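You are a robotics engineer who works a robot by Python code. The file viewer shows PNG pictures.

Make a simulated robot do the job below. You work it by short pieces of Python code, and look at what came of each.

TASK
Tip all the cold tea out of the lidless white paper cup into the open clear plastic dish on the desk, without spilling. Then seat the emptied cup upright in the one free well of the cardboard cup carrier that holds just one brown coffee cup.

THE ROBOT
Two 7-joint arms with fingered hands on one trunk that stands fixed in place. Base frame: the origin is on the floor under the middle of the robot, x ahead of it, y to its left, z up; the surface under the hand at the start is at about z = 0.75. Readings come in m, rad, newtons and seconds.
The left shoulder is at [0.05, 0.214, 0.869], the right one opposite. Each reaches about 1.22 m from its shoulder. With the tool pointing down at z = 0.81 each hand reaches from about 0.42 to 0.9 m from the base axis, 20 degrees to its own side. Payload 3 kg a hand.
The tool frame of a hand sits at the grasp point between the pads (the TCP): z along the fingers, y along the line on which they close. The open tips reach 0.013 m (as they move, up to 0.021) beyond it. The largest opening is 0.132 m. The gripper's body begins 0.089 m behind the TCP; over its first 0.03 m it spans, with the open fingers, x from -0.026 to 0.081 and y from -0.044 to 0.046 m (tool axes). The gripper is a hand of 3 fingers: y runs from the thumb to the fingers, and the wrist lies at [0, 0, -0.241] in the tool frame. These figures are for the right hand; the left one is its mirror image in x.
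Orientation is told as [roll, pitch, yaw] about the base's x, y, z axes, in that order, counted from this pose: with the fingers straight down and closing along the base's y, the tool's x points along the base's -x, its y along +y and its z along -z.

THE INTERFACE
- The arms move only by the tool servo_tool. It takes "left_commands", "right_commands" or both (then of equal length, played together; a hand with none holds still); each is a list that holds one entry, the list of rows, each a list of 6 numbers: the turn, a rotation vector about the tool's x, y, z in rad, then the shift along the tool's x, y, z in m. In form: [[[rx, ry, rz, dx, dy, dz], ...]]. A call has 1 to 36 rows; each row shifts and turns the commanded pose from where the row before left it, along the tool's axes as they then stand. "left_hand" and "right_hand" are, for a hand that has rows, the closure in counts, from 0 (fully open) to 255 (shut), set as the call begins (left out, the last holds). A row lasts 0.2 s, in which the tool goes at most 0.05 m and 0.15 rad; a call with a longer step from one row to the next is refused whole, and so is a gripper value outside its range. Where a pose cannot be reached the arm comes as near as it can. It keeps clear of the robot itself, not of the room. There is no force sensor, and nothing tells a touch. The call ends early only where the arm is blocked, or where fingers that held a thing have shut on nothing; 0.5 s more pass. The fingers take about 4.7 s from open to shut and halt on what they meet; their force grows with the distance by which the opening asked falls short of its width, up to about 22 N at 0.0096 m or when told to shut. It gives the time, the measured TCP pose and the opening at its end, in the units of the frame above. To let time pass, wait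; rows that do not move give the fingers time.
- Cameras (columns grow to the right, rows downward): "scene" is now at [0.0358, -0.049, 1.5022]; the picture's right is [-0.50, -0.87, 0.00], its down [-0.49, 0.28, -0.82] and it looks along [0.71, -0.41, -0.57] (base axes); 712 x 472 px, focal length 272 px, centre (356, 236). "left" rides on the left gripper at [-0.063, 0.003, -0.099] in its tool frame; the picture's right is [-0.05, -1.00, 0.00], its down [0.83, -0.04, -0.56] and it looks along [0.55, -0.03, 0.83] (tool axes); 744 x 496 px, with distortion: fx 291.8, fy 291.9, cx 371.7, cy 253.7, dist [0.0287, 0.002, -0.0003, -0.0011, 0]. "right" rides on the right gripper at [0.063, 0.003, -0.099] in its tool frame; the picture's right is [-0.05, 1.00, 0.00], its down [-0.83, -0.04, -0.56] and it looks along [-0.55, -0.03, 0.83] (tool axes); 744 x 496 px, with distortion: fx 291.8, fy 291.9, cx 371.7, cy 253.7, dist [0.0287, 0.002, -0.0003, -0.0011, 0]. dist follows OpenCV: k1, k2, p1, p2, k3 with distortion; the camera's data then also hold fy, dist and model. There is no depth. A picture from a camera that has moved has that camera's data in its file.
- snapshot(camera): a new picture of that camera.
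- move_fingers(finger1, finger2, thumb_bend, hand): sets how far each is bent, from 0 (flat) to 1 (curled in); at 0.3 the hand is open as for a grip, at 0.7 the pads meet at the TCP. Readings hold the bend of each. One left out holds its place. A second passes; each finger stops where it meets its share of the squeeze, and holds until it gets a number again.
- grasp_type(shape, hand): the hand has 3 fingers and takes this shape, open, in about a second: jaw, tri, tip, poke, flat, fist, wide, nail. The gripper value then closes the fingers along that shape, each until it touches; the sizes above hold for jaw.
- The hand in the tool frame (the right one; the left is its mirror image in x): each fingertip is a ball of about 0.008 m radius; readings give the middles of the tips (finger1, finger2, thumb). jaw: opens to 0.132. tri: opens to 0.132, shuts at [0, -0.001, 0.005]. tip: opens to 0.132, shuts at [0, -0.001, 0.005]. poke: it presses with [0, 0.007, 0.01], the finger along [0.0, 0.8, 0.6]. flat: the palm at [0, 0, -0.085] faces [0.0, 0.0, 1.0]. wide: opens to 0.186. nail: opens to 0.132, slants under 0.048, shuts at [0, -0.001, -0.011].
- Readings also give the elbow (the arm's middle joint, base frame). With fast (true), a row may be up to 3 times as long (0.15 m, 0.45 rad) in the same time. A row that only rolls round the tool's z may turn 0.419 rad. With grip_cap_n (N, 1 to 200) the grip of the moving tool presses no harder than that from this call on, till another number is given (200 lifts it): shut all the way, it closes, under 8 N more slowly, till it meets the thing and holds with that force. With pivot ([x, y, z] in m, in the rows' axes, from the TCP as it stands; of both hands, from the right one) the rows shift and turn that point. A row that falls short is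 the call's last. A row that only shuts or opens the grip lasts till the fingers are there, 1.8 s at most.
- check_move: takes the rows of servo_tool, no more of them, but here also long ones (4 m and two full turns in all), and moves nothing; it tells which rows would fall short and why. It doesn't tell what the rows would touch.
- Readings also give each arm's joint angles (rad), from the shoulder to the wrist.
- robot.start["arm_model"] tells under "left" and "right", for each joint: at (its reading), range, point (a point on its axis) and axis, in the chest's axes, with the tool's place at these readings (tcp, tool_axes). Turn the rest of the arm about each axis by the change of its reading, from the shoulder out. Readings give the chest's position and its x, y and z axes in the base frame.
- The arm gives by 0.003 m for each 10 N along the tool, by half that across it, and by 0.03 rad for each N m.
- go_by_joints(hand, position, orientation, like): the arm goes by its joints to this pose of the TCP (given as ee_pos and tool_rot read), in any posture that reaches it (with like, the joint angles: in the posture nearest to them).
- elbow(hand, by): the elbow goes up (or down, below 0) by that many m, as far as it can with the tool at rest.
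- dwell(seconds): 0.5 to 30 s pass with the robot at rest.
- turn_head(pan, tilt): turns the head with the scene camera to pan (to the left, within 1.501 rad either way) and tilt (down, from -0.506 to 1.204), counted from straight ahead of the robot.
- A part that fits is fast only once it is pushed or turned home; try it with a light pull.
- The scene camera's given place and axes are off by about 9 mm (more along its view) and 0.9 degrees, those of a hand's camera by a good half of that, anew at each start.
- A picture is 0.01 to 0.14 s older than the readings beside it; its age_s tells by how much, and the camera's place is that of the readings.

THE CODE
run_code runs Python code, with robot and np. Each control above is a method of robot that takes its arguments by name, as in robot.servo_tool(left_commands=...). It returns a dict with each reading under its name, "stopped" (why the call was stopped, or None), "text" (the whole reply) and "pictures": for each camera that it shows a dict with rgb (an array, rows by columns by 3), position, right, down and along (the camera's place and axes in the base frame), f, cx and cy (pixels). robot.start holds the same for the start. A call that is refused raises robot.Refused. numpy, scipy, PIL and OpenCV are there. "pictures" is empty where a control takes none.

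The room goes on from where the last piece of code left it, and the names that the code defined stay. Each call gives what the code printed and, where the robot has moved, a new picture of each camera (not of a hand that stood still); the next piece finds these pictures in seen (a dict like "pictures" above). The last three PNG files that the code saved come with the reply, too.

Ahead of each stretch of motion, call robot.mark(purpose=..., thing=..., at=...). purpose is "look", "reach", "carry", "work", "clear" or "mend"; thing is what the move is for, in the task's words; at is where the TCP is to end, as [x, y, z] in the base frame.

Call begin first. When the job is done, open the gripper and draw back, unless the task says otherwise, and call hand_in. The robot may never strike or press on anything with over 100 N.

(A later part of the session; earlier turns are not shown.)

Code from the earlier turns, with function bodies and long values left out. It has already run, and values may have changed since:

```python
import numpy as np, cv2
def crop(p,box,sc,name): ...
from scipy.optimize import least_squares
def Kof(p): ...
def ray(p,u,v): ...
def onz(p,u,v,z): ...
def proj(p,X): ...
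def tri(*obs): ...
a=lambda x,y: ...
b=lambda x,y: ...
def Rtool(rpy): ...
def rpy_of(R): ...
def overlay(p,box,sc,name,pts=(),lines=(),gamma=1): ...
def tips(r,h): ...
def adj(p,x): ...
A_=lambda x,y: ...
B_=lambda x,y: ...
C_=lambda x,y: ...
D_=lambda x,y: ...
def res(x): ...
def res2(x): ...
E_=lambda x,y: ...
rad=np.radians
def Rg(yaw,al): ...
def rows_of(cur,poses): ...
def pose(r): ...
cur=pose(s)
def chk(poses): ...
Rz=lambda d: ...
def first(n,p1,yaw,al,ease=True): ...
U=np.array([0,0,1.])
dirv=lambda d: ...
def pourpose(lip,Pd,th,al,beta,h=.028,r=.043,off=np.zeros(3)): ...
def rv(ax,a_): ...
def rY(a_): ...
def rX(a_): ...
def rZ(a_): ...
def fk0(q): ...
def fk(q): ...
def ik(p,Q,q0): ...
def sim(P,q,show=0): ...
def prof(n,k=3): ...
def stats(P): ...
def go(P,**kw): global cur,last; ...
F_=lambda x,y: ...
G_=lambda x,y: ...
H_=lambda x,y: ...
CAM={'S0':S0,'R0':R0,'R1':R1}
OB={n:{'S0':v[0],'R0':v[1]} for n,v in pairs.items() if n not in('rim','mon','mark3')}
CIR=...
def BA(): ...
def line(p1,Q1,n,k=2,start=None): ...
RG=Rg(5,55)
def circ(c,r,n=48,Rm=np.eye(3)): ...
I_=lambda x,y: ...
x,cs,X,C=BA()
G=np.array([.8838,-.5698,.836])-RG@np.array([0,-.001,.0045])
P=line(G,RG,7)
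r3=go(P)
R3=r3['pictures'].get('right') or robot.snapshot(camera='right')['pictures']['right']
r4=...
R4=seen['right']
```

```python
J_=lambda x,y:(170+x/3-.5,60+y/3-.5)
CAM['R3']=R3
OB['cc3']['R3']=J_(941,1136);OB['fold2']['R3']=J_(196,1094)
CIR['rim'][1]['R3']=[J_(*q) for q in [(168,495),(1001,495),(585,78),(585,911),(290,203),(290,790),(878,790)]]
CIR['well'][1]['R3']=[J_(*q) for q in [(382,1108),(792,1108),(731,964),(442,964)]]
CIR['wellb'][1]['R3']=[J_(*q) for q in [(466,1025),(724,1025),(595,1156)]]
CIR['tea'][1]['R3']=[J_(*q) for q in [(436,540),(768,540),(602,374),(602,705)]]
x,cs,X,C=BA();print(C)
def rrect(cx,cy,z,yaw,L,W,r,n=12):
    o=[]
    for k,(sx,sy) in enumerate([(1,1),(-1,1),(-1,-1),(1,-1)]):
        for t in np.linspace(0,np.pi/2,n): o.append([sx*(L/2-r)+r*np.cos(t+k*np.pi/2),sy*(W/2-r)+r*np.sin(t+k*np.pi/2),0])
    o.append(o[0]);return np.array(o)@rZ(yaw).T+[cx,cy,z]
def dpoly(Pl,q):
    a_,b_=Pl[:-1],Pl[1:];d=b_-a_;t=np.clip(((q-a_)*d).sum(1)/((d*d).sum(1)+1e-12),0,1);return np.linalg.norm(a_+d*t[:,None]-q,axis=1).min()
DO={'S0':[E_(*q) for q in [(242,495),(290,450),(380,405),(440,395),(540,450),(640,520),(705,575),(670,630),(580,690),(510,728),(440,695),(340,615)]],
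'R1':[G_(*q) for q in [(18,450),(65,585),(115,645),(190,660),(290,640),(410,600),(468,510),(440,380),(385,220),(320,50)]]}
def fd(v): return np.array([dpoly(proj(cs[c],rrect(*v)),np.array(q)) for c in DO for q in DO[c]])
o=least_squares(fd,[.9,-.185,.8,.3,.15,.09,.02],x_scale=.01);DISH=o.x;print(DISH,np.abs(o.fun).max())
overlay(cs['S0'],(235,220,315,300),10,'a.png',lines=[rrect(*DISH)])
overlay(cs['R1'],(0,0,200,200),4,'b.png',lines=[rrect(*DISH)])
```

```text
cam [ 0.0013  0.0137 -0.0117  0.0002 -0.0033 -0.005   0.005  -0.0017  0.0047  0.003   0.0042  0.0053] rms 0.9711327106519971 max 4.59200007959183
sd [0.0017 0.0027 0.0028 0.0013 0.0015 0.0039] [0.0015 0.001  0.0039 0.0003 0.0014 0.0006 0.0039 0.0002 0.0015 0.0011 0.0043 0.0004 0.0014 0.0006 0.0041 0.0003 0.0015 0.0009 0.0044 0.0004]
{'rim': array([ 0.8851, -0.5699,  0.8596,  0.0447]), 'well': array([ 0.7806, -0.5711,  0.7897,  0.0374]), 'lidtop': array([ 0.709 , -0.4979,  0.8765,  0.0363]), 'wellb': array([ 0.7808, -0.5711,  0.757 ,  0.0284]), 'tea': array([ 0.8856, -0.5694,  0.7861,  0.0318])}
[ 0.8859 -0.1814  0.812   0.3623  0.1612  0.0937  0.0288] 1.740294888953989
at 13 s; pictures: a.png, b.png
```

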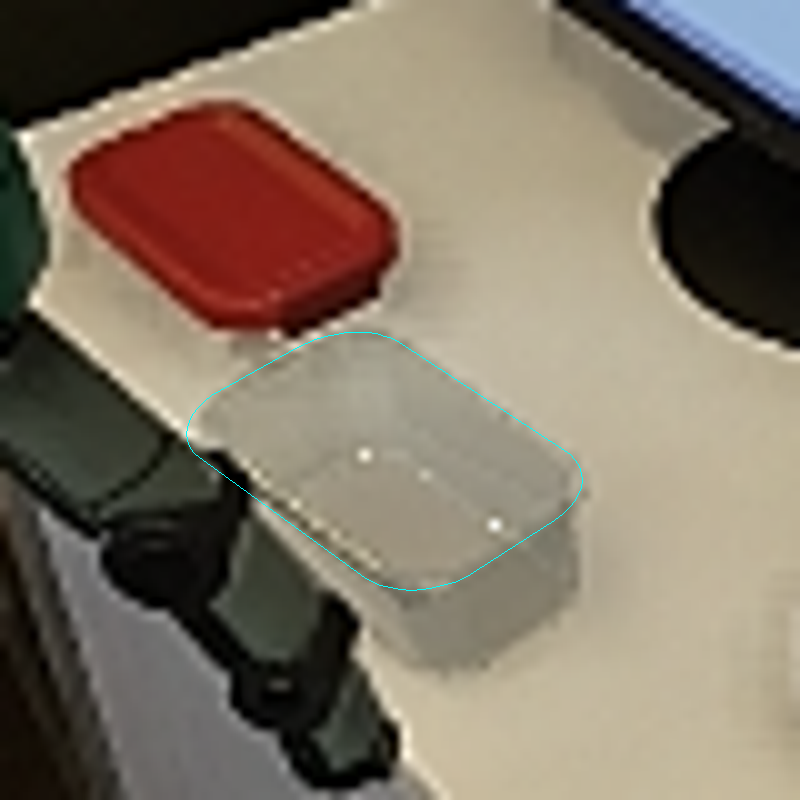

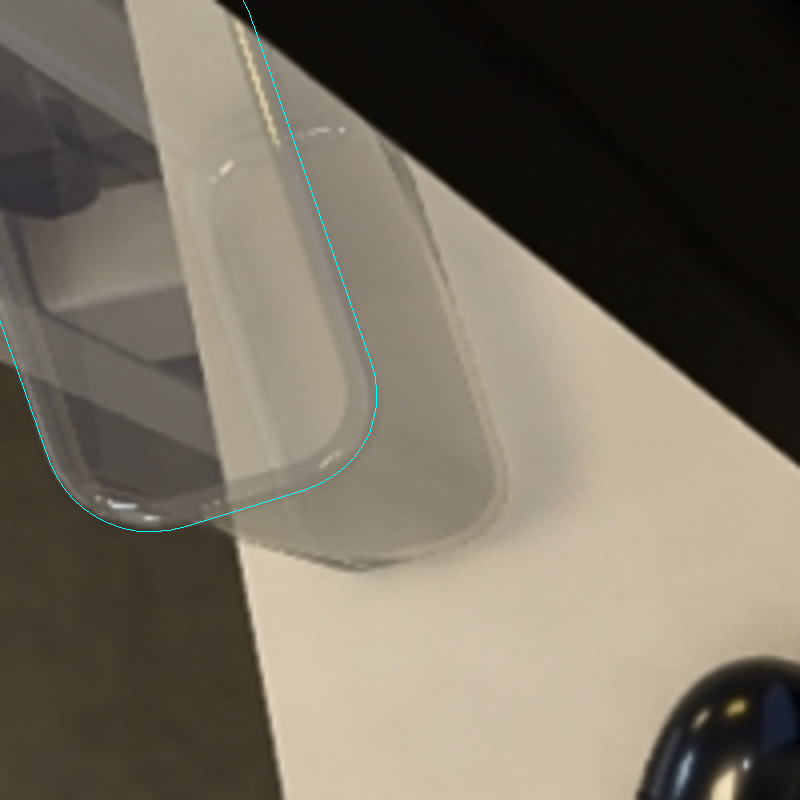

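```python
from scipy.interpolate import CubicSpline, PchipInterpolator
def spl(W,us):
    W=np.array(W,float);d=np.r_[0,np.cumsum(np.linalg.norm(np.diff(W[:,:3],axis=0),axis=1))]
    return CubicSpline(d/d[-1],W,bc_type='natural')(us)
W=[np.r_[cur[0],5],[.8813,-.571,.86,5],[.876,-.572,.90,5],[.84,-.576,.965,5],[.77,-.567,1.012,5],[.70,-.52,1.022,5],[.675,-.44,1.02,5],[.69,-.36,1.005,5],[.745,-.295,.975,5]]
P=[(w[:3],Rg(w[3],55)) for w in spl(W,prof(28,5))]
print(stats(P));t=chk(P);print(t)
if t.startswith('every'):
    robot.mark(purpose='carry',thing='white paper cup with cold tea',at=[.92,-.20,.89])
    r5=go(P,grip_cap_n=6);print(r5['right_fingertips'])
```

```text
(28, np.float64(4.173600280743609e-17), np.float64(0.025203599783228475))
every row is in reach
right fingertips at the last pose, as now bent (base frame): [[0.761, -0.334, 0.978], [0.741, -0.332, 0.965], [0.743, -0.25, 0.972]]
stopped None t 18.6 pos [ 0.7446 -0.2952  0.9751] err [-0.0004 -0.0002  0.0001] [ 0.0008 -0.0001  0.0009] gap 0.0651 q [ 18.  25. -17.  97.  50.  29.  41.]
[[0.0113, 0.0391, 0.0047], [-0.0124, 0.0359, 0.0045], [0.0001, -0.0449, 0.0037]]
at 19 s; pictures: scene, right
```

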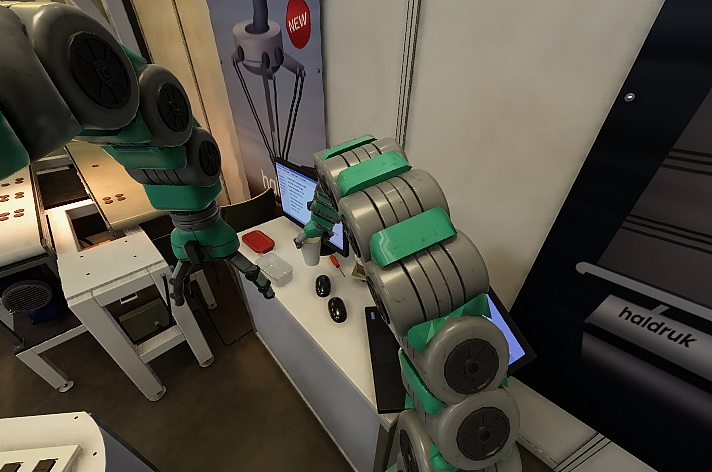

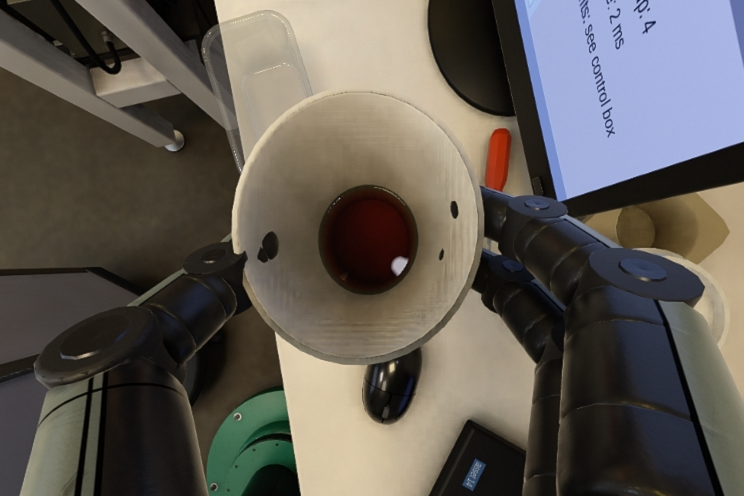

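```python
R5=seen['right'];S5=seen['scene'];c5=adj(R5,x[6:12])
overlay(c5,(185,0,345,190),6,'a.png',lines=[rrect(*DISH)],gamma=.9)
# cup in the tool frame
p4,Q4=pose(r4)
def rimfit(cam,pts,pz):
    Q=np.array([onz(cam,*q,pz) for q in pts]);return Q
p5,Q5=pose(r5)
for h in [.016,.018,.02,.022]:
    Q=rimfit(c5,[(232,227),(484,227),(358,90),(358,364)],p5[2]+h);print(h,Q.mean(0)-p5,np.linalg.norm(Q[2]-Q[3]),np.linalg.norm(Q[0]-Q[1]))
print('tea',onz(c5,368,239.5,p5[2]-.055)-p5)
# tilt at which flow starts
rng=np.random.default_rng(0);pt=rng.uniform([-.045,-.045,0],[.045,.045,.105],(600000,3));ins=np.hypot(pt[:,0],pt[:,1])<.0262+(.0425-.0262)*pt[:,2]/.105
dv=.09*.09*.105/600000*1e6;pt=pt[ins]
print('vol',[(h,round((pt[:,2]<h).sum()*dv)) for h in [.03,.035,.04]])
for th in range(45,86,5):
    n=np.array([-np.sin(rad(th)),0,np.cos(rad(th))]);print(th,round((((pt-[.0425,0,.105])@n)<0).sum()*dv),end='; ')
overlay(S5,(230,190,380,310),8,'b.png',gamma=.8)
```

```text
0.016 [0.0047 0.0019 0.016 ] 0.09217588688525392 0.0848396065987954
0.018 [0.0045 0.0017 0.018 ] 0.09029789672955534 0.08311108570911606
0.02 [0.0042 0.0015 0.02  ] 0.08841990657385676 0.08138256481943677
0.022 [0.004  0.0014 0.022 ] 0.08654191641815817 0.07965404392975742
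tea [ 0.0057  0.0015 -0.055 ]
vol [(0.03, 76), (0.035, 91), (0.04, 107)]
45 202; 50 173; 55 141; 60 105; 65 71; 70 41; 75 17; 80 2; 85 0;
at 19 s; pictures: a.png, b.png
```

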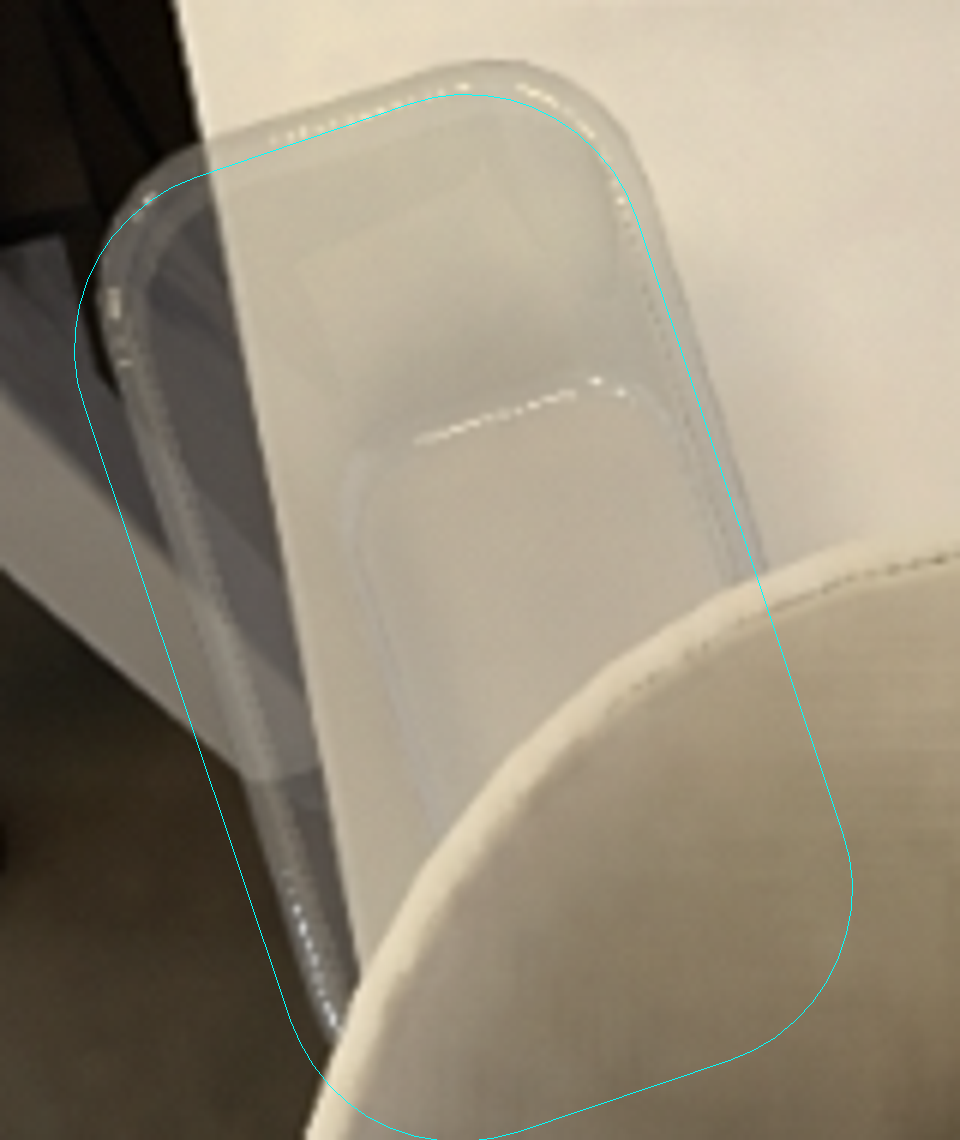

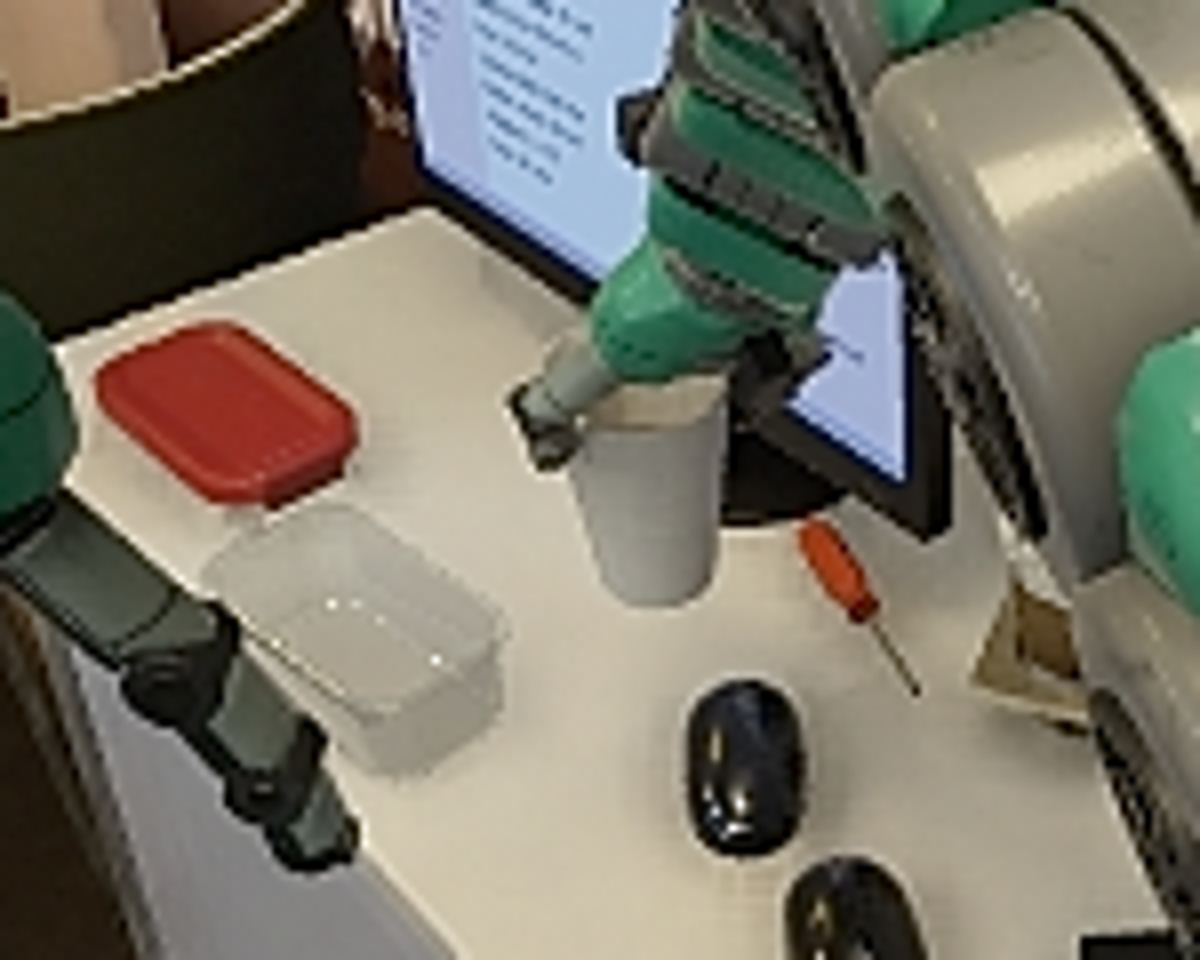

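```python
K_=lambda x,y:(185+x/6-.5,y/6-.5)
cs['R5']=c5
DO['R5']=[K_(*q) for q in [(96,290),(120,205),(190,145),(330,100),(490,58),(590,95),(645,175),(710,380),(765,560),(125,420),(240,780),(310,990),(335,1040)]]
wt=np.concatenate([[{'S0':.7,'R1':.5,'R5':1}[c]]*len(DO[c]) for c in DO])
o=least_squares(lambda v:fd(v)*wt,DISH,x_scale=.01);DISH=o.x;print(DISH,np.abs(o.fun).max())
cT=RG.T@U;rimT=RG.T@np.array([.0043,.0012,.0205]);fT=RG.T@dirv(5);RR=.0435
def lipvec(Q):
    c=Q@cT;d=-U+c*c[2];n=np.linalg.norm(d);d=d/n if n>1e-6 else Q@np.array([0,-1.,0])
    return Q@rimT+RR*d,np.degrees(np.arccos(np.clip(c[2],-1,1))),np.degrees(np.arccos(d@(Q@fT))),np.degrees(np.arctan2(c[1],c[0]))
def ori(psi,e,phi): return Rg(psi,e)@Rz(-phi)
from scipy.optimize import brentq
def e_for(th,phi): return brentq(lambda e:lipvec(ori(0,e,phi))[1]-th,-20,80)
Mc=np.array([fT,np.cross(cT,fT),cT]).T
cupT=np.vstack([circ(rimT-cT*h,.0447-(.0447-.027)*h/.11,24,Mc) for h in np.linspace(0,.11,23)])
camT=np.array([[a_,b_,c_] for a_ in(.045,.085) for b_ in(-.02,.0,.022) for c_ in(-.085,-.105,-.13)])
rimD=np.vstack([np.linspace(a_,b_,8) for a_,b_ in zip(rrect(*DISH)[:-1],rrect(*DISH)[1:])])
from scipy.spatial import cKDTree
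kd=cKDTree(rimD)
def clear(p,Q): return [round(float(kd.query(A@Q.T+p)[0].min()),3) for A in (cupT,camT)],round(float((cupT@Q.T+p)[:,2].min()),3),round(float((camT@Q.T+p)[:,2].min()),3)
ax=dirv(np.degrees(DISH[3]));lat=np.cross(U,ax)
LIP=DISH[:3]+ax*.008-lat*.010;print(LIP)
def pp_(th,phi,z,psi):
    Q=ori(psi,e_for(th,phi),phi);return np.r_[LIP[:2],z]-lipvec(Q)[0],Q
KEY=[(52,112,.875),(58,130,.863),(64,140,.855),(72,148,.847),(82,153,.842),(92,156,.842),(102,158,.845),(112,160,.852)]
for k in KEY:
    p_,Q=pp_(*k,0);print(k,round(e_for(*k[:2])),p_,np.round(lipvec(Q)[1:]),clear(p_,Q))
def stageA(psi,n):
    pe,_=pp_(*KEY[0],psi);e=e_for(*KEY[0][:2])
    return [(cur[0]+(pe-cur[0])*np.array([u,1-(1-u)**1.5,u**1.6]),ori(5+(psi-5)*u,55+(e-55)*u,KEY[0][1]*u)) for u in prof(n,3)]
for psi in [10,5,0,-5,-10,-15]:
    P=stageA(psi,8)+[pp_(*k,psi) for k in KEY]
    print(psi,chk(P).split('\n')[0]);sim(P,r5['right_joint angles'],9)
```

```text
[ 0.8871 -0.1856  0.8152  0.3488  0.1657  0.09    0.0262] 1.8093805374547427
[ 0.898  -0.1922  0.8152]
(52, 112, 0.875) 61 [ 0.9303 -0.2242  0.8999] [ 52.  34. 138.] ([0.031, 0.135], 0.82, 0.95)
(58, 130, 0.863) 60 [ 0.9339 -0.2154  0.8927] [ 58.  27. 149.] ([0.023, 0.117], 0.819, 0.932)
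(64, 140, 0.855) 56 [ 0.9335 -0.2093  0.889 ] [ 64.  23. 156.] ([0.02, 0.102], 0.822, 0.917)
(72, 148, 0.847) 50 [ 0.9302 -0.204   0.8862] [ 72.  21. 161.] ([0.021, 0.083], 0.829, 0.897)
(82, 153, 0.842) 40 [ 0.9238 -0.2001  0.8866] [ 82.  20. 165.] ([0.027, 0.062], 0.841, 0.877)
(92, 156, 0.842) 31 [ 0.9161 -0.1974  0.8906] [ 92.  21. 167.] ([0.035, 0.045], 0.841, 0.86)
(102, 158, 0.845) 21 [ 0.9077 -0.1952  0.8961] [102.  21. 167.] ([0.039, 0.031], 0.844, 0.845)
(112, 160, 0.852) 11 [ 0.8989 -0.1933  0.9041] [112.  21. 168.] ([0.045, 0.02], 0.851, 0.835)
10 right hand would fall short: row 15, 16 (row 15: joint 3, 7 at its end (1 is at the shoulder); short by 0.008 m and 0.14 rad; another posture of the arm reaches the last pose)
[ 0.9374 -0.2088  0.8927] [ 34.  73. -42.   8.  12.  64. -42.] 0.0 [ 0.5508 -0.2699  1.163 ] [ 0.82   -0.2296  1.1025]
[ 0.9359 -0.2029  0.889 ] [ 41.  72. -52.  10.  14.  58. -50.] 0.0 [ 0.5349 -0.2745  1.1564] [ 0.8043 -0.2261  1.0899]
[ 0.9318 -0.1982  0.8862] [ 52.  70. -67.  11.  16.  47. -55.] 0.0 [ 0.5081 -0.282   1.144 ] [ 0.7779 -0.2254  1.0701]
[ 0.9248 -0.1955  0.8866] [ 51.  52. -72.  38.  57.  21. -86.] 0.004 [ 0.4808 -0.242   1.1675] [ 0.7435 -0.2274  1.0426]
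[ 0.9167 -0.1941  0.8906] [  43.   45.  -72.   63.  140.   20. -166.] 0.006 [ 0.4666 -0.1997  1.1675] [ 0.7122 -0.2302  1.0134]
[ 0.908  -0.1935  0.8961] [  43.   43.  -72.   66.  148.   24. -172.] 4.176 [ 0.4625 -0.1993  1.1731] [ 0.7081 -0.2375  1.0221]
[ 0.899  -0.1931  0.9041] [  43.   40.  -72.   68.  150.   29. -172.] 8.83 [ 0.4569 -0.198   1.1831] [ 0.7043 -0.2439  1.0387]
5 every row is in reach
[ 0.9358 -0.2122  0.8927] [ 34.  72. -43.  10.  10.  63. -36.] 0.0 [ 0.5482 -0.2623  1.1668] [ 0.8171 -0.2226  1.1025]
[ 0.9349 -0.2061  0.889 ] [ 40.  70. -53.  13.  12.  56. -43.] 0.0 [ 0.5329 -0.2638  1.1623] [ 0.8018 -0.2178  1.0899]
[ 0.9311 -0.2011  0.8862] [ 50.  67. -66.  16.  15.  45. -48.] 0.0 [ 0.5066 -0.2658  1.1535] [ 0.7755 -0.2148  1.0701]
[ 0.9244 -0.1978  0.8866] [ 49.  51. -72.  41.  48.  19. -73.] 0.003 [ 0.4792 -0.2244  1.1706] [ 0.741  -0.2138  1.0426]
[ 0.9165 -0.1958  0.8906] [  41.   44.  -72.   65.  146.   15. -167.] 0.009 [ 0.4641 -0.1811  1.1684] [ 0.7096 -0.2139  1.0134]
[ 0.9079 -0.1944  0.8961] [  40.   41.  -72.   68.  152.   20. -172.] 4.381 [ 0.458  -0.1772  1.1765] [ 0.7037 -0.2197  1.0253]
[ 0.8989 -0.1932  0.9041] [  39.   38.  -72.   72.  155.   24. -172.] 9.017 [ 0.4496 -0.1706  1.188 ] [ 0.6961 -0.2241  1.0431]
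0 every row is in reach
[ 0.9339 -0.2154  0.8927] [ 33.  71. -44.  11.   8.  63. -29.] 0.0 [ 0.5463 -0.2547  1.1692] [ 0.8147 -0.2155  1.1025]
[ 0.9335 -0.2093  0.889 ] [ 39.  69. -53.  15.   9.  55. -36.] 0.0 [ 0.5316 -0.2532  1.1668] [ 0.7999 -0.2093  1.0899]
[ 0.9302 -0.204   0.8862] [ 47.  64. -65.  20.  13.  43. -41.] 0.0 [ 0.5063 -0.2487  1.1623] [ 0.774  -0.204   1.0701]
[ 0.9238 -0.2001  0.8866] [ 47.  50. -72.  42.  34.  19. -55.] 0.002 [ 0.4784 -0.2096  1.1717] [ 0.7397 -0.2001  1.0426]
[ 0.9161 -0.1974  0.8906] [  38.   44.  -72.   65.  153.    9. -170.] 0.017 [ 0.4623 -0.1651  1.1684] [ 0.7085 -0.1974  1.0135]
[ 0.9077 -0.1952  0.8961] [  37.   40.  -72.   69.  156.   14. -172.] 4.61 [ 0.4545 -0.1594  1.1788] [ 0.7013 -0.2027  1.0284]
[ 0.8989 -0.1933  0.9041] [  36.   37.  -72.   74.  158.   19. -172.] 9.21 [ 0.4443 -0.1501  1.1908] [ 0.6916 -0.206   1.0465]
-5 every row is in reach
[ 0.9317 -0.2184  0.8927] [ 33.  71. -45.  12.   5.  64. -22.] 0.0 [ 0.5451 -0.2472  1.1705] [ 0.813  -0.2081  1.1025]
[ 0.9319 -0.2123  0.889 ] [ 38.  68. -52.  16.   6.  56. -30.] 0.0 [ 0.5312 -0.2429  1.1699] [ 0.7988 -0.2007  1.0899]
[ 0.9291 -0.2067  0.8862] [ 44.  62. -63.  25.  10.  42. -34.] 0.0 [ 0.5072 -0.2315  1.17  ] [ 0.7735 -0.1931  1.0701]
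[ 0.923  -0.2023  0.8866] [ 45.  51. -72.  41.  19.  21. -37.] 0.001 [ 0.4784 -0.1976  1.1714] [ 0.7396 -0.1863  1.0426]
[ 0.9156 -0.1989  0.8906] [ 30.  46. -64.  71.  10.  -6. -28.] 0.002 [ 0.4685 -0.1461  1.1771] [ 0.7086 -0.1808  1.0133]
[ 0.9074 -0.1961  0.8961] [ 26.  45. -67.  83.  31. -24. -44.] 0.001 [ 0.4561 -0.121   1.1556] [ 0.6825 -0.1764  0.9815]
[ 0.8988 -0.1933  0.9041] [ 22.  47. -67.  92.  39. -41. -50.] 0.0 [ 0.45   -0.1039  1.1301] [ 0.6627 -0.1727  0.9498]
-10 right hand would fall short: row 15, 16 (row 15: joint 3 at its end (1 is at the shoulder); short by 0.01 m and 0.192 rad; another posture of the arm reaches the last pose)
[ 0.9293 -0.2213  0.8927] [ 33.  71. -46.  12.   2.  65. -16.] 0.0 [ 0.5446 -0.2399  1.1709] [ 0.8119 -0.2007  1.1025]
[ 0.93   -0.2152  0.889 ] [ 36.  68. -52.  17.   3.  56. -23.] 0.0 [ 0.5316 -0.2331  1.1718] [ 0.7984 -0.192   1.0899]
[ 0.9277 -0.2094  0.8862] [ 40.  60. -61.  28.   5.  42. -26.] 0.0 [ 0.5092 -0.2155  1.1759] [ 0.7738 -0.1823  1.0701]
[ 0.9221 -0.2044  0.8866] [ 40.  51. -68.  45.   7.  22. -23.] 0.0 [ 0.482  -0.1798  1.1762] [ 0.7407 -0.1725  1.0426]
[ 0.9149 -0.2004  0.8906] [ 35.  45. -72.  62. -48.   5.  37.] 0.016 [ 0.4617 -0.1408  1.1661] [ 0.7105 -0.1644  1.0135]
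[ 0.907  -0.1969  0.8961] [  28.   45.  -72.   77. -125.   19.  117.] 0.006 [ 0.4501 -0.1101  1.148 ] [ 0.6848 -0.1576  0.9815]
[ 0.8987 -0.1934  0.9041] [  23.   47.  -72.   87. -125.   36.  120.] 0.0 [ 0.4438 -0.0908  1.124 ] [ 0.6653 -0.1523  0.9498]
-15 right hand would fall short: row 15, 16 (row 15: the arm would meet the other arm; short by 0.012 m and 0.209 rad; another posture of the arm reaches the last pose)
[ 0.9267 -0.2239  0.8927] [ 32.  71. -46.  11.  -1.  66.  -9.] 0.0 [ 0.5449 -0.2327  1.1705] [ 0.8115 -0.1931  1.1025]
[ 0.9279 -0.2179  0.889 ] [ 35.  68. -51.  17.  -1.  58. -16.] 0.0 [ 0.5328 -0.2238  1.1724] [ 0.7988 -0.1834  1.0899]
[ 0.9261 -0.2119  0.8862] [ 37.  60. -58.  30.   0.  44. -18.] 0.0 [ 0.5119 -0.2026  1.1786] [ 0.7752 -0.1715  1.0701]
[ 0.9209 -0.2065  0.8866] [ 38.  52. -67.  45.  -4.  26. -10.] 0.0 [ 0.4852 -0.1686  1.1763] [ 0.7431 -0.1589  1.0426]
[ 0.9142 -0.2019  0.8906] [ 34.  47. -72.  59. -38.  13.  29.] 0.004 [ 0.4633 -0.1327  1.1637] [ 0.7135 -0.1481  1.0134]
[ 0.9066 -0.1976  0.8961] [ 27.  46. -72.  73. -99.  20.  93.] 0.005 [ 0.4511 -0.1006  1.1463] [ 0.6886 -0.1392  0.9815]
[ 0.8986 -0.1934  0.9041] [  22.   49.  -72.   83. -110.   35.  106.] 0.001 [ 0.4444 -0.0803  1.1227] [ 0.6697 -0.1321  0.9498]
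at 19 s; pictures: scene
```

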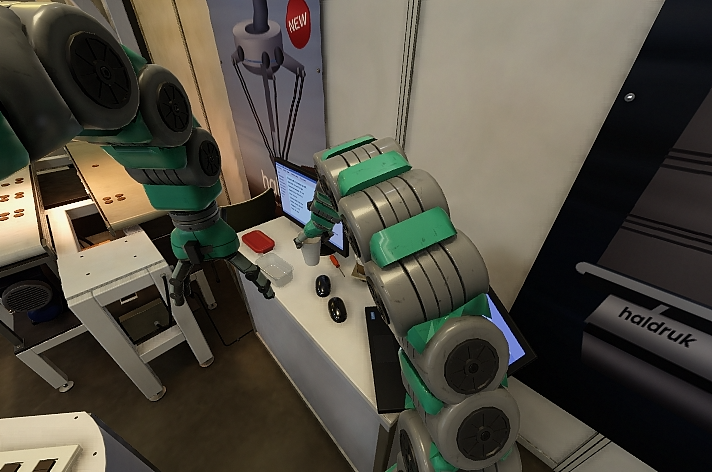

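```python
RO=[E_(*q) for q in [(78,215),(110,180),(190,140),(260,119),(320,145),(400,200),(480,280),(420,335),(340,378),(280,398),(220,365),(140,295)]]
o=least_squares(lambda v:[dpoly(proj(cs['S0'],rrect(v[0],v[1],.822,*v[2:],.026)),np.array(q)) for q in RO],[1.07,-.17,.33,.17,.095],x_scale=.01);RED=np.r_[o.x[:2],.822,o.x[2:],.026];print(RED,rrect(*RED)[:,0].min())
redP=np.vstack([np.linspace(a_,b_,10) for f in (1.08,1,.9,.8,.6) for RRr in [rrect(*RED[:4],RED[4]*f,RED[5]*f,.02*f)] for a_,b_ in zip(RRr[:-1],RRr[1:])]);kr=cKDTree(redP)
LIP=DISH[:3]-ax*.002-lat*.009;print(LIP)
KEY=[(50,100,.885),(57,120,.872),(63,132,.861),(71,141,.851),(81,147,.845),(92,150,.845),(102,152,.849),(112,153,.856)]
for k in KEY:
    p_,Q=pp_(*k,0);print(k,round(e_for(*k[:2])),p_,np.round(lipvec(Q)[1:]),clear(p_,Q),round(kr.query(cupT@Q.T+p_)[0].min(),3))
for psi in [3,0,-3]:
    P=stageA(psi,20)+[pp_(*k,psi) for k in KEY]
    print(psi,chk(P).split('\n')[0]);sim(P,r5['right_joint angles'],20)
P=stageA(0,20);print(stats(P))
for p_,Q in P[::2]: print(p_,np.round(lipvec(Q)[1:]),clear(p_,Q))
```

```text
[ 1.0649 -0.1675  0.822   0.2336  0.1678  0.0926  0.026 ] 0.9779446515593032
[ 0.8882 -0.1947  0.8152]
(50, 100, 0.885) 58 [ 0.9176 -0.2303  0.908 ] [ 50.  43. 132.] ([0.038, 0.147], 0.827, 0.962) 0.035
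(57, 120, 0.872) 58 [ 0.922  -0.2216  0.9008] [ 57.  33. 144.] ([0.031, 0.126], 0.826, 0.941) 0.018
(63, 132, 0.861) 55 [ 0.9227 -0.215   0.8942] [ 63.  28. 151.] ([0.026, 0.108], 0.826, 0.923) 0.01
(71, 141, 0.851) 49 [ 0.9201 -0.2091  0.8895] [ 71.  26. 158.] ([0.024, 0.087], 0.831, 0.902) 0.01
(81, 147, 0.845) 40 [ 0.9142 -0.2045  0.889 ] [ 81.  25. 162.] ([0.029, 0.066], 0.844, 0.881) 0.022
(92, 150, 0.845) 29 [ 0.9059 -0.2012  0.8935] [ 92.  26. 163.] ([0.037, 0.048], 0.844, 0.862) 0.041
(102, 152, 0.849) 19 [ 0.8976 -0.1987  0.9   ] [102.  27. 164.] ([0.043, 0.036], 0.848, 0.848) 0.058
(112, 153, 0.856) 9 [ 0.8889 -0.1964  0.9079] [112.  29. 164.] ([0.049, 0.025], 0.855, 0.838) 0.075
3 every row is in reach
[ 0.9195 -0.2287  0.908 ] [ 28.  59. -37.  35.  19.  49. -12.] 0.0 [ 0.528  -0.2443  1.2191] [ 0.7921 -0.2355  1.1129]
[ 0.9234 -0.2198  0.9008] [ 33.  63. -44.  27.  17.  52. -27.] 0.0 [ 0.5298 -0.2493  1.2001] [ 0.7963 -0.2266  1.1058]
[ 0.9237 -0.2132  0.8942] [ 39.  62. -53.  26.  19.  48. -37.] 0.0 [ 0.5197 -0.2494  1.1892] [ 0.7863 -0.2204  1.0925]
[ 0.9208 -0.2074  0.8895] [ 49.  59. -67.  26.  24.  38. -43.] 0.0 [ 0.4957 -0.2493  1.1738] [ 0.7628 -0.2158  1.0717]
[ 0.9147 -0.2032  0.889 ] [ 47.  47. -72.  48.  61.  17. -75.] 0.004 [ 0.4717 -0.2064  1.1797] [ 0.7299 -0.2129  1.0439]
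[ 0.9063 -0.2003  0.8935] [  37.   41.  -72.   72.  160.   17. -171.] 0.007 [ 0.4561 -0.1632  1.1704] [ 0.6959 -0.2114  1.0112]
[ 0.8978 -0.1982  0.9   ] [  36.   38.  -72.   79.  163.   25. -172.] 4.426 [ 0.4462 -0.1561  1.1801] [ 0.6837 -0.2196  1.0248]
[ 0.889  -0.1963  0.9079] [  36.   35.  -72.   82.  164.   31. -172.] 8.901 [ 0.4403 -0.1581  1.1877] [ 0.6771 -0.2315  1.038 ]
0 every row is in reach
[ 0.9176 -0.2303  0.908 ] [ 29.  59. -39.  35.  17.  49.  -7.] 0.0 [ 0.5259 -0.24    1.2186] [ 0.7901 -0.2304  1.1129]
[ 0.922  -0.2216  0.9008] [ 34.  63. -46.  26.  15.  53. -22.] 0.0 [ 0.5282 -0.2457  1.1992] [ 0.7948 -0.2217  1.1058]
[ 0.9227 -0.215   0.8942] [ 39.  62. -53.  26.  17.  48. -32.] 0.0 [ 0.5186 -0.2447  1.1888] [ 0.7851 -0.2151  1.0925]
[ 0.9201 -0.2091  0.8895] [ 48.  58. -67.  27.  21.  38. -38.] 0.0 [ 0.4953 -0.2407  1.1761] [ 0.7618 -0.2092  1.0717]
[ 0.9142 -0.2045  0.889 ] [ 45.  46. -72.  48.  51.  16. -63.] 0.003 [ 0.471  -0.1978  1.1801] [ 0.7292 -0.2046  1.0439]
[ 0.9059 -0.2012  0.8935] [  36.   41.  -72.   72.  163.   14. -172.] 0.183 [ 0.4549 -0.1546  1.1713] [ 0.6959 -0.2018  1.0129]
[ 0.8976 -0.1987  0.9   ] [  35.   38.  -72.   77.  164.   21. -172.] 4.66 [ 0.4461 -0.1506  1.1809] [ 0.6858 -0.2116  1.0269]
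[ 0.8889 -0.1964  0.9079] [  35.   35.  -72.   80.  164.   27. -172.] 9.234 [ 0.4407 -0.1531  1.1889] [ 0.6805 -0.2231  1.0407]
-3 every row is in reach
[ 0.9157 -0.2318  0.908 ] [ 30.  59. -41.  34.  16.  49.  -2.] 0.0 [ 0.524  -0.236   1.2177] [ 0.7884 -0.2252  1.1129]
[ 0.9205 -0.2233  0.9008] [ 35.  63. -47.  25.  13.  53. -17.] 0.0 [ 0.5269 -0.2421  1.198 ] [ 0.7935 -0.2168  1.1058]
[ 0.9216 -0.2168  0.8942] [ 39.  62. -54.  25.  14.  49. -27.] 0.0 [ 0.5177 -0.2402  1.1881] [ 0.7842 -0.2097  1.0925]
[ 0.9193 -0.2108  0.8895] [ 47.  57. -66.  29.  18.  38. -32.] 0.0 [ 0.4954 -0.2322  1.1782] [ 0.7612 -0.2025  1.0717]
[ 0.9137 -0.2059  0.889 ] [ 44.  46. -72.  48.  40.  16. -50.] 0.002 [ 0.4707 -0.1902  1.1801] [ 0.7289 -0.1962  1.0439]
[ 0.9056 -0.2021  0.8935] [ 17.  46. -43.  88.   7. -18. -33.] 0.001 [ 0.4784 -0.1488  1.2018] [ 0.6952 -0.1911  1.0111]
[ 0.8974 -0.1992  0.9   ] [ 16.  46. -49.  97.  20. -35. -39.] 0.0 [ 0.4665 -0.1271  1.1755] [ 0.67   -0.1873  0.9797]
[ 0.8888 -0.1964  0.9079] [ 13.  49. -50. 104.  28. -53. -43.] 0.0 [ 0.4638 -0.1133  1.1472] [ 0.6509 -0.184   0.9463]
(20, np.float64(0.09853730043920737), np.float64(0.011878926106377597))
[ 0.7475 -0.2936  0.9749] [ 1. 86. 92.] ([0.092, 0.271], 0.885, 1.07)
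[ 0.7602 -0.2866  0.9736] [ 5. 83. 95.] ([0.084, 0.264], 0.882, 1.067)
[ 0.7805 -0.2761  0.9697] [12. 78. 99.] ([0.071, 0.251], 0.876, 1.06)
[ 0.8009 -0.2663  0.964 ] [ 18.  74. 104.] ([0.06, 0.238], 0.87, 1.05)
[ 0.8212 -0.2573  0.9569] [ 24.  69. 108.] ([0.051, 0.224], 0.863, 1.038)
[ 0.8415 -0.2493  0.9486] [ 31.  63. 113.] ([0.045, 0.209], 0.856, 1.024)
[ 0.8618 -0.2422  0.9392] [ 36.  58. 118.] ([0.044, 0.195], 0.849, 1.01)
[ 0.8821 -0.2363  0.9287] [ 42.  53. 123.] ([0.043, 0.181], 0.842, 0.994)
[ 0.9024 -0.232   0.9172] [ 47.  47. 128.] ([0.041, 0.163], 0.834, 0.978)
[ 0.9151 -0.2304  0.9096] [ 49.  44. 132.] ([0.038, 0.15], 0.828, 0.965)
at 19 s; pictures: scene
```

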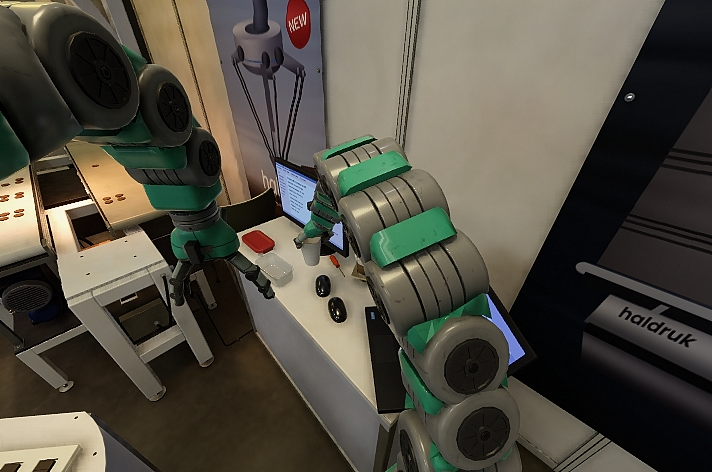

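```python
LIP=DISH[:3]-ax*.014-lat*.009;print(LIP)
KEY=[(50,100,.885),(57,120,.873),(63,132,.863),(71,141,.853),(81,147,.846),(92,150,.845),(102,152,.849),(112,153,.856)]
for k in KEY:
    p_,Q=pp_(*k,0);print(k,clear(p_,Q),round(kr.query(cupT@Q.T+p_)[0].min(),3))
P=stageA(0,20)
t=chk(P+[pp_(*k,0) for k in KEY]);print(t)
if t.startswith('every'):
    robot.mark(purpose='carry',thing='white paper cup with cold tea, to the open clear plastic dish',at=[float(v) for v in P[-1][0]])
    r6=go(P);print(r6['right_fingertips'],r6['right_elbow'])
```

```text
[ 0.877  -0.1988  0.8152]
(50, 100, 0.885) ([0.038, 0.147], 0.827, 0.962) 0.044
(57, 120, 0.873) ([0.033, 0.127], 0.827, 0.942) 0.026
(63, 132, 0.863) ([0.028, 0.11], 0.828, 0.925) 0.017
(71, 141, 0.853) ([0.026, 0.089], 0.833, 0.904) 0.015
(81, 147, 0.846) ([0.03, 0.068], 0.845, 0.882) 0.024
(92, 150, 0.845) ([0.037, 0.052], 0.844, 0.862) 0.043
(102, 152, 0.849) ([0.043, 0.041], 0.848, 0.848) 0.063
(112, 153, 0.856) ([0.049, 0.031], 0.855, 0.838) 0.082
every row is in reach
right fingertips at the last pose, as now bent (base frame): [[0.884, -0.161, 0.915], [0.887, -0.174, 0.935], [0.879, -0.241, 0.888]]
stopped None t 22.9 pos [ 0.9072 -0.2348  0.9095] err [ 0.0008 -0.0004  0.0015] [-0.0015 -0.0043  0.0006] gap 0.0652 q [ 29.  56. -40.  40.  21.  47.  -9.]
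[[0.0113, 0.0391, 0.0047], [-0.0124, 0.0359, 0.0045], [0.0001, -0.0449, 0.0037]] [0.52, -0.237, 1.2268]
at 23 s; pictures: scene, right
```

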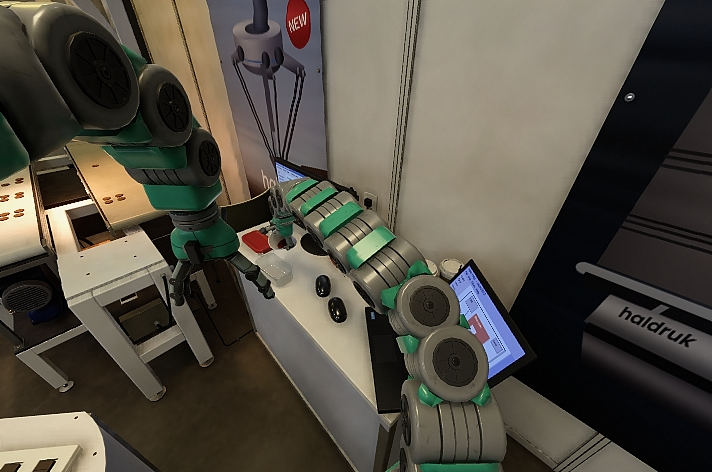

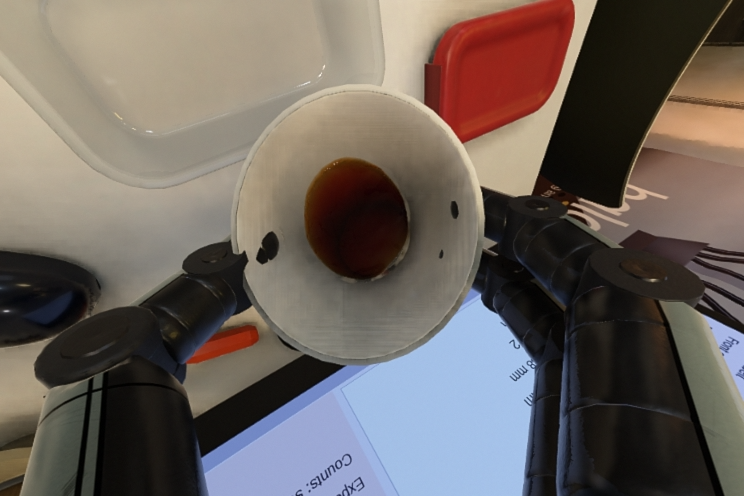

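```python
R6=seen['right'];c6=adj(R6,x[6:12]);p6,Q6=pose(r6)
lp=p6+lipvec(Q6)[0];print(lp)
overlay(c6,(0,0,744,400),2,'a.png',pts=[lp,np.r_[lp[:2],.815],np.r_[lp[:2],.755]],lines=[rrect(*DISH),rrect(*RED),circ(rimT,.0443,48,Mc)@Q6.T+p6],gamma=.8)
overlay(adj(seen['scene'],x[:6]),(225,190,345,300),8,'b.png',pts=[lp],lines=[circ(rimT-cT*.11,.027,48,Mc)@Q6.T+p6])
```

```text
[ 0.8778 -0.1993  0.8863]
at 23 s; pictures: a.png, b.png
```

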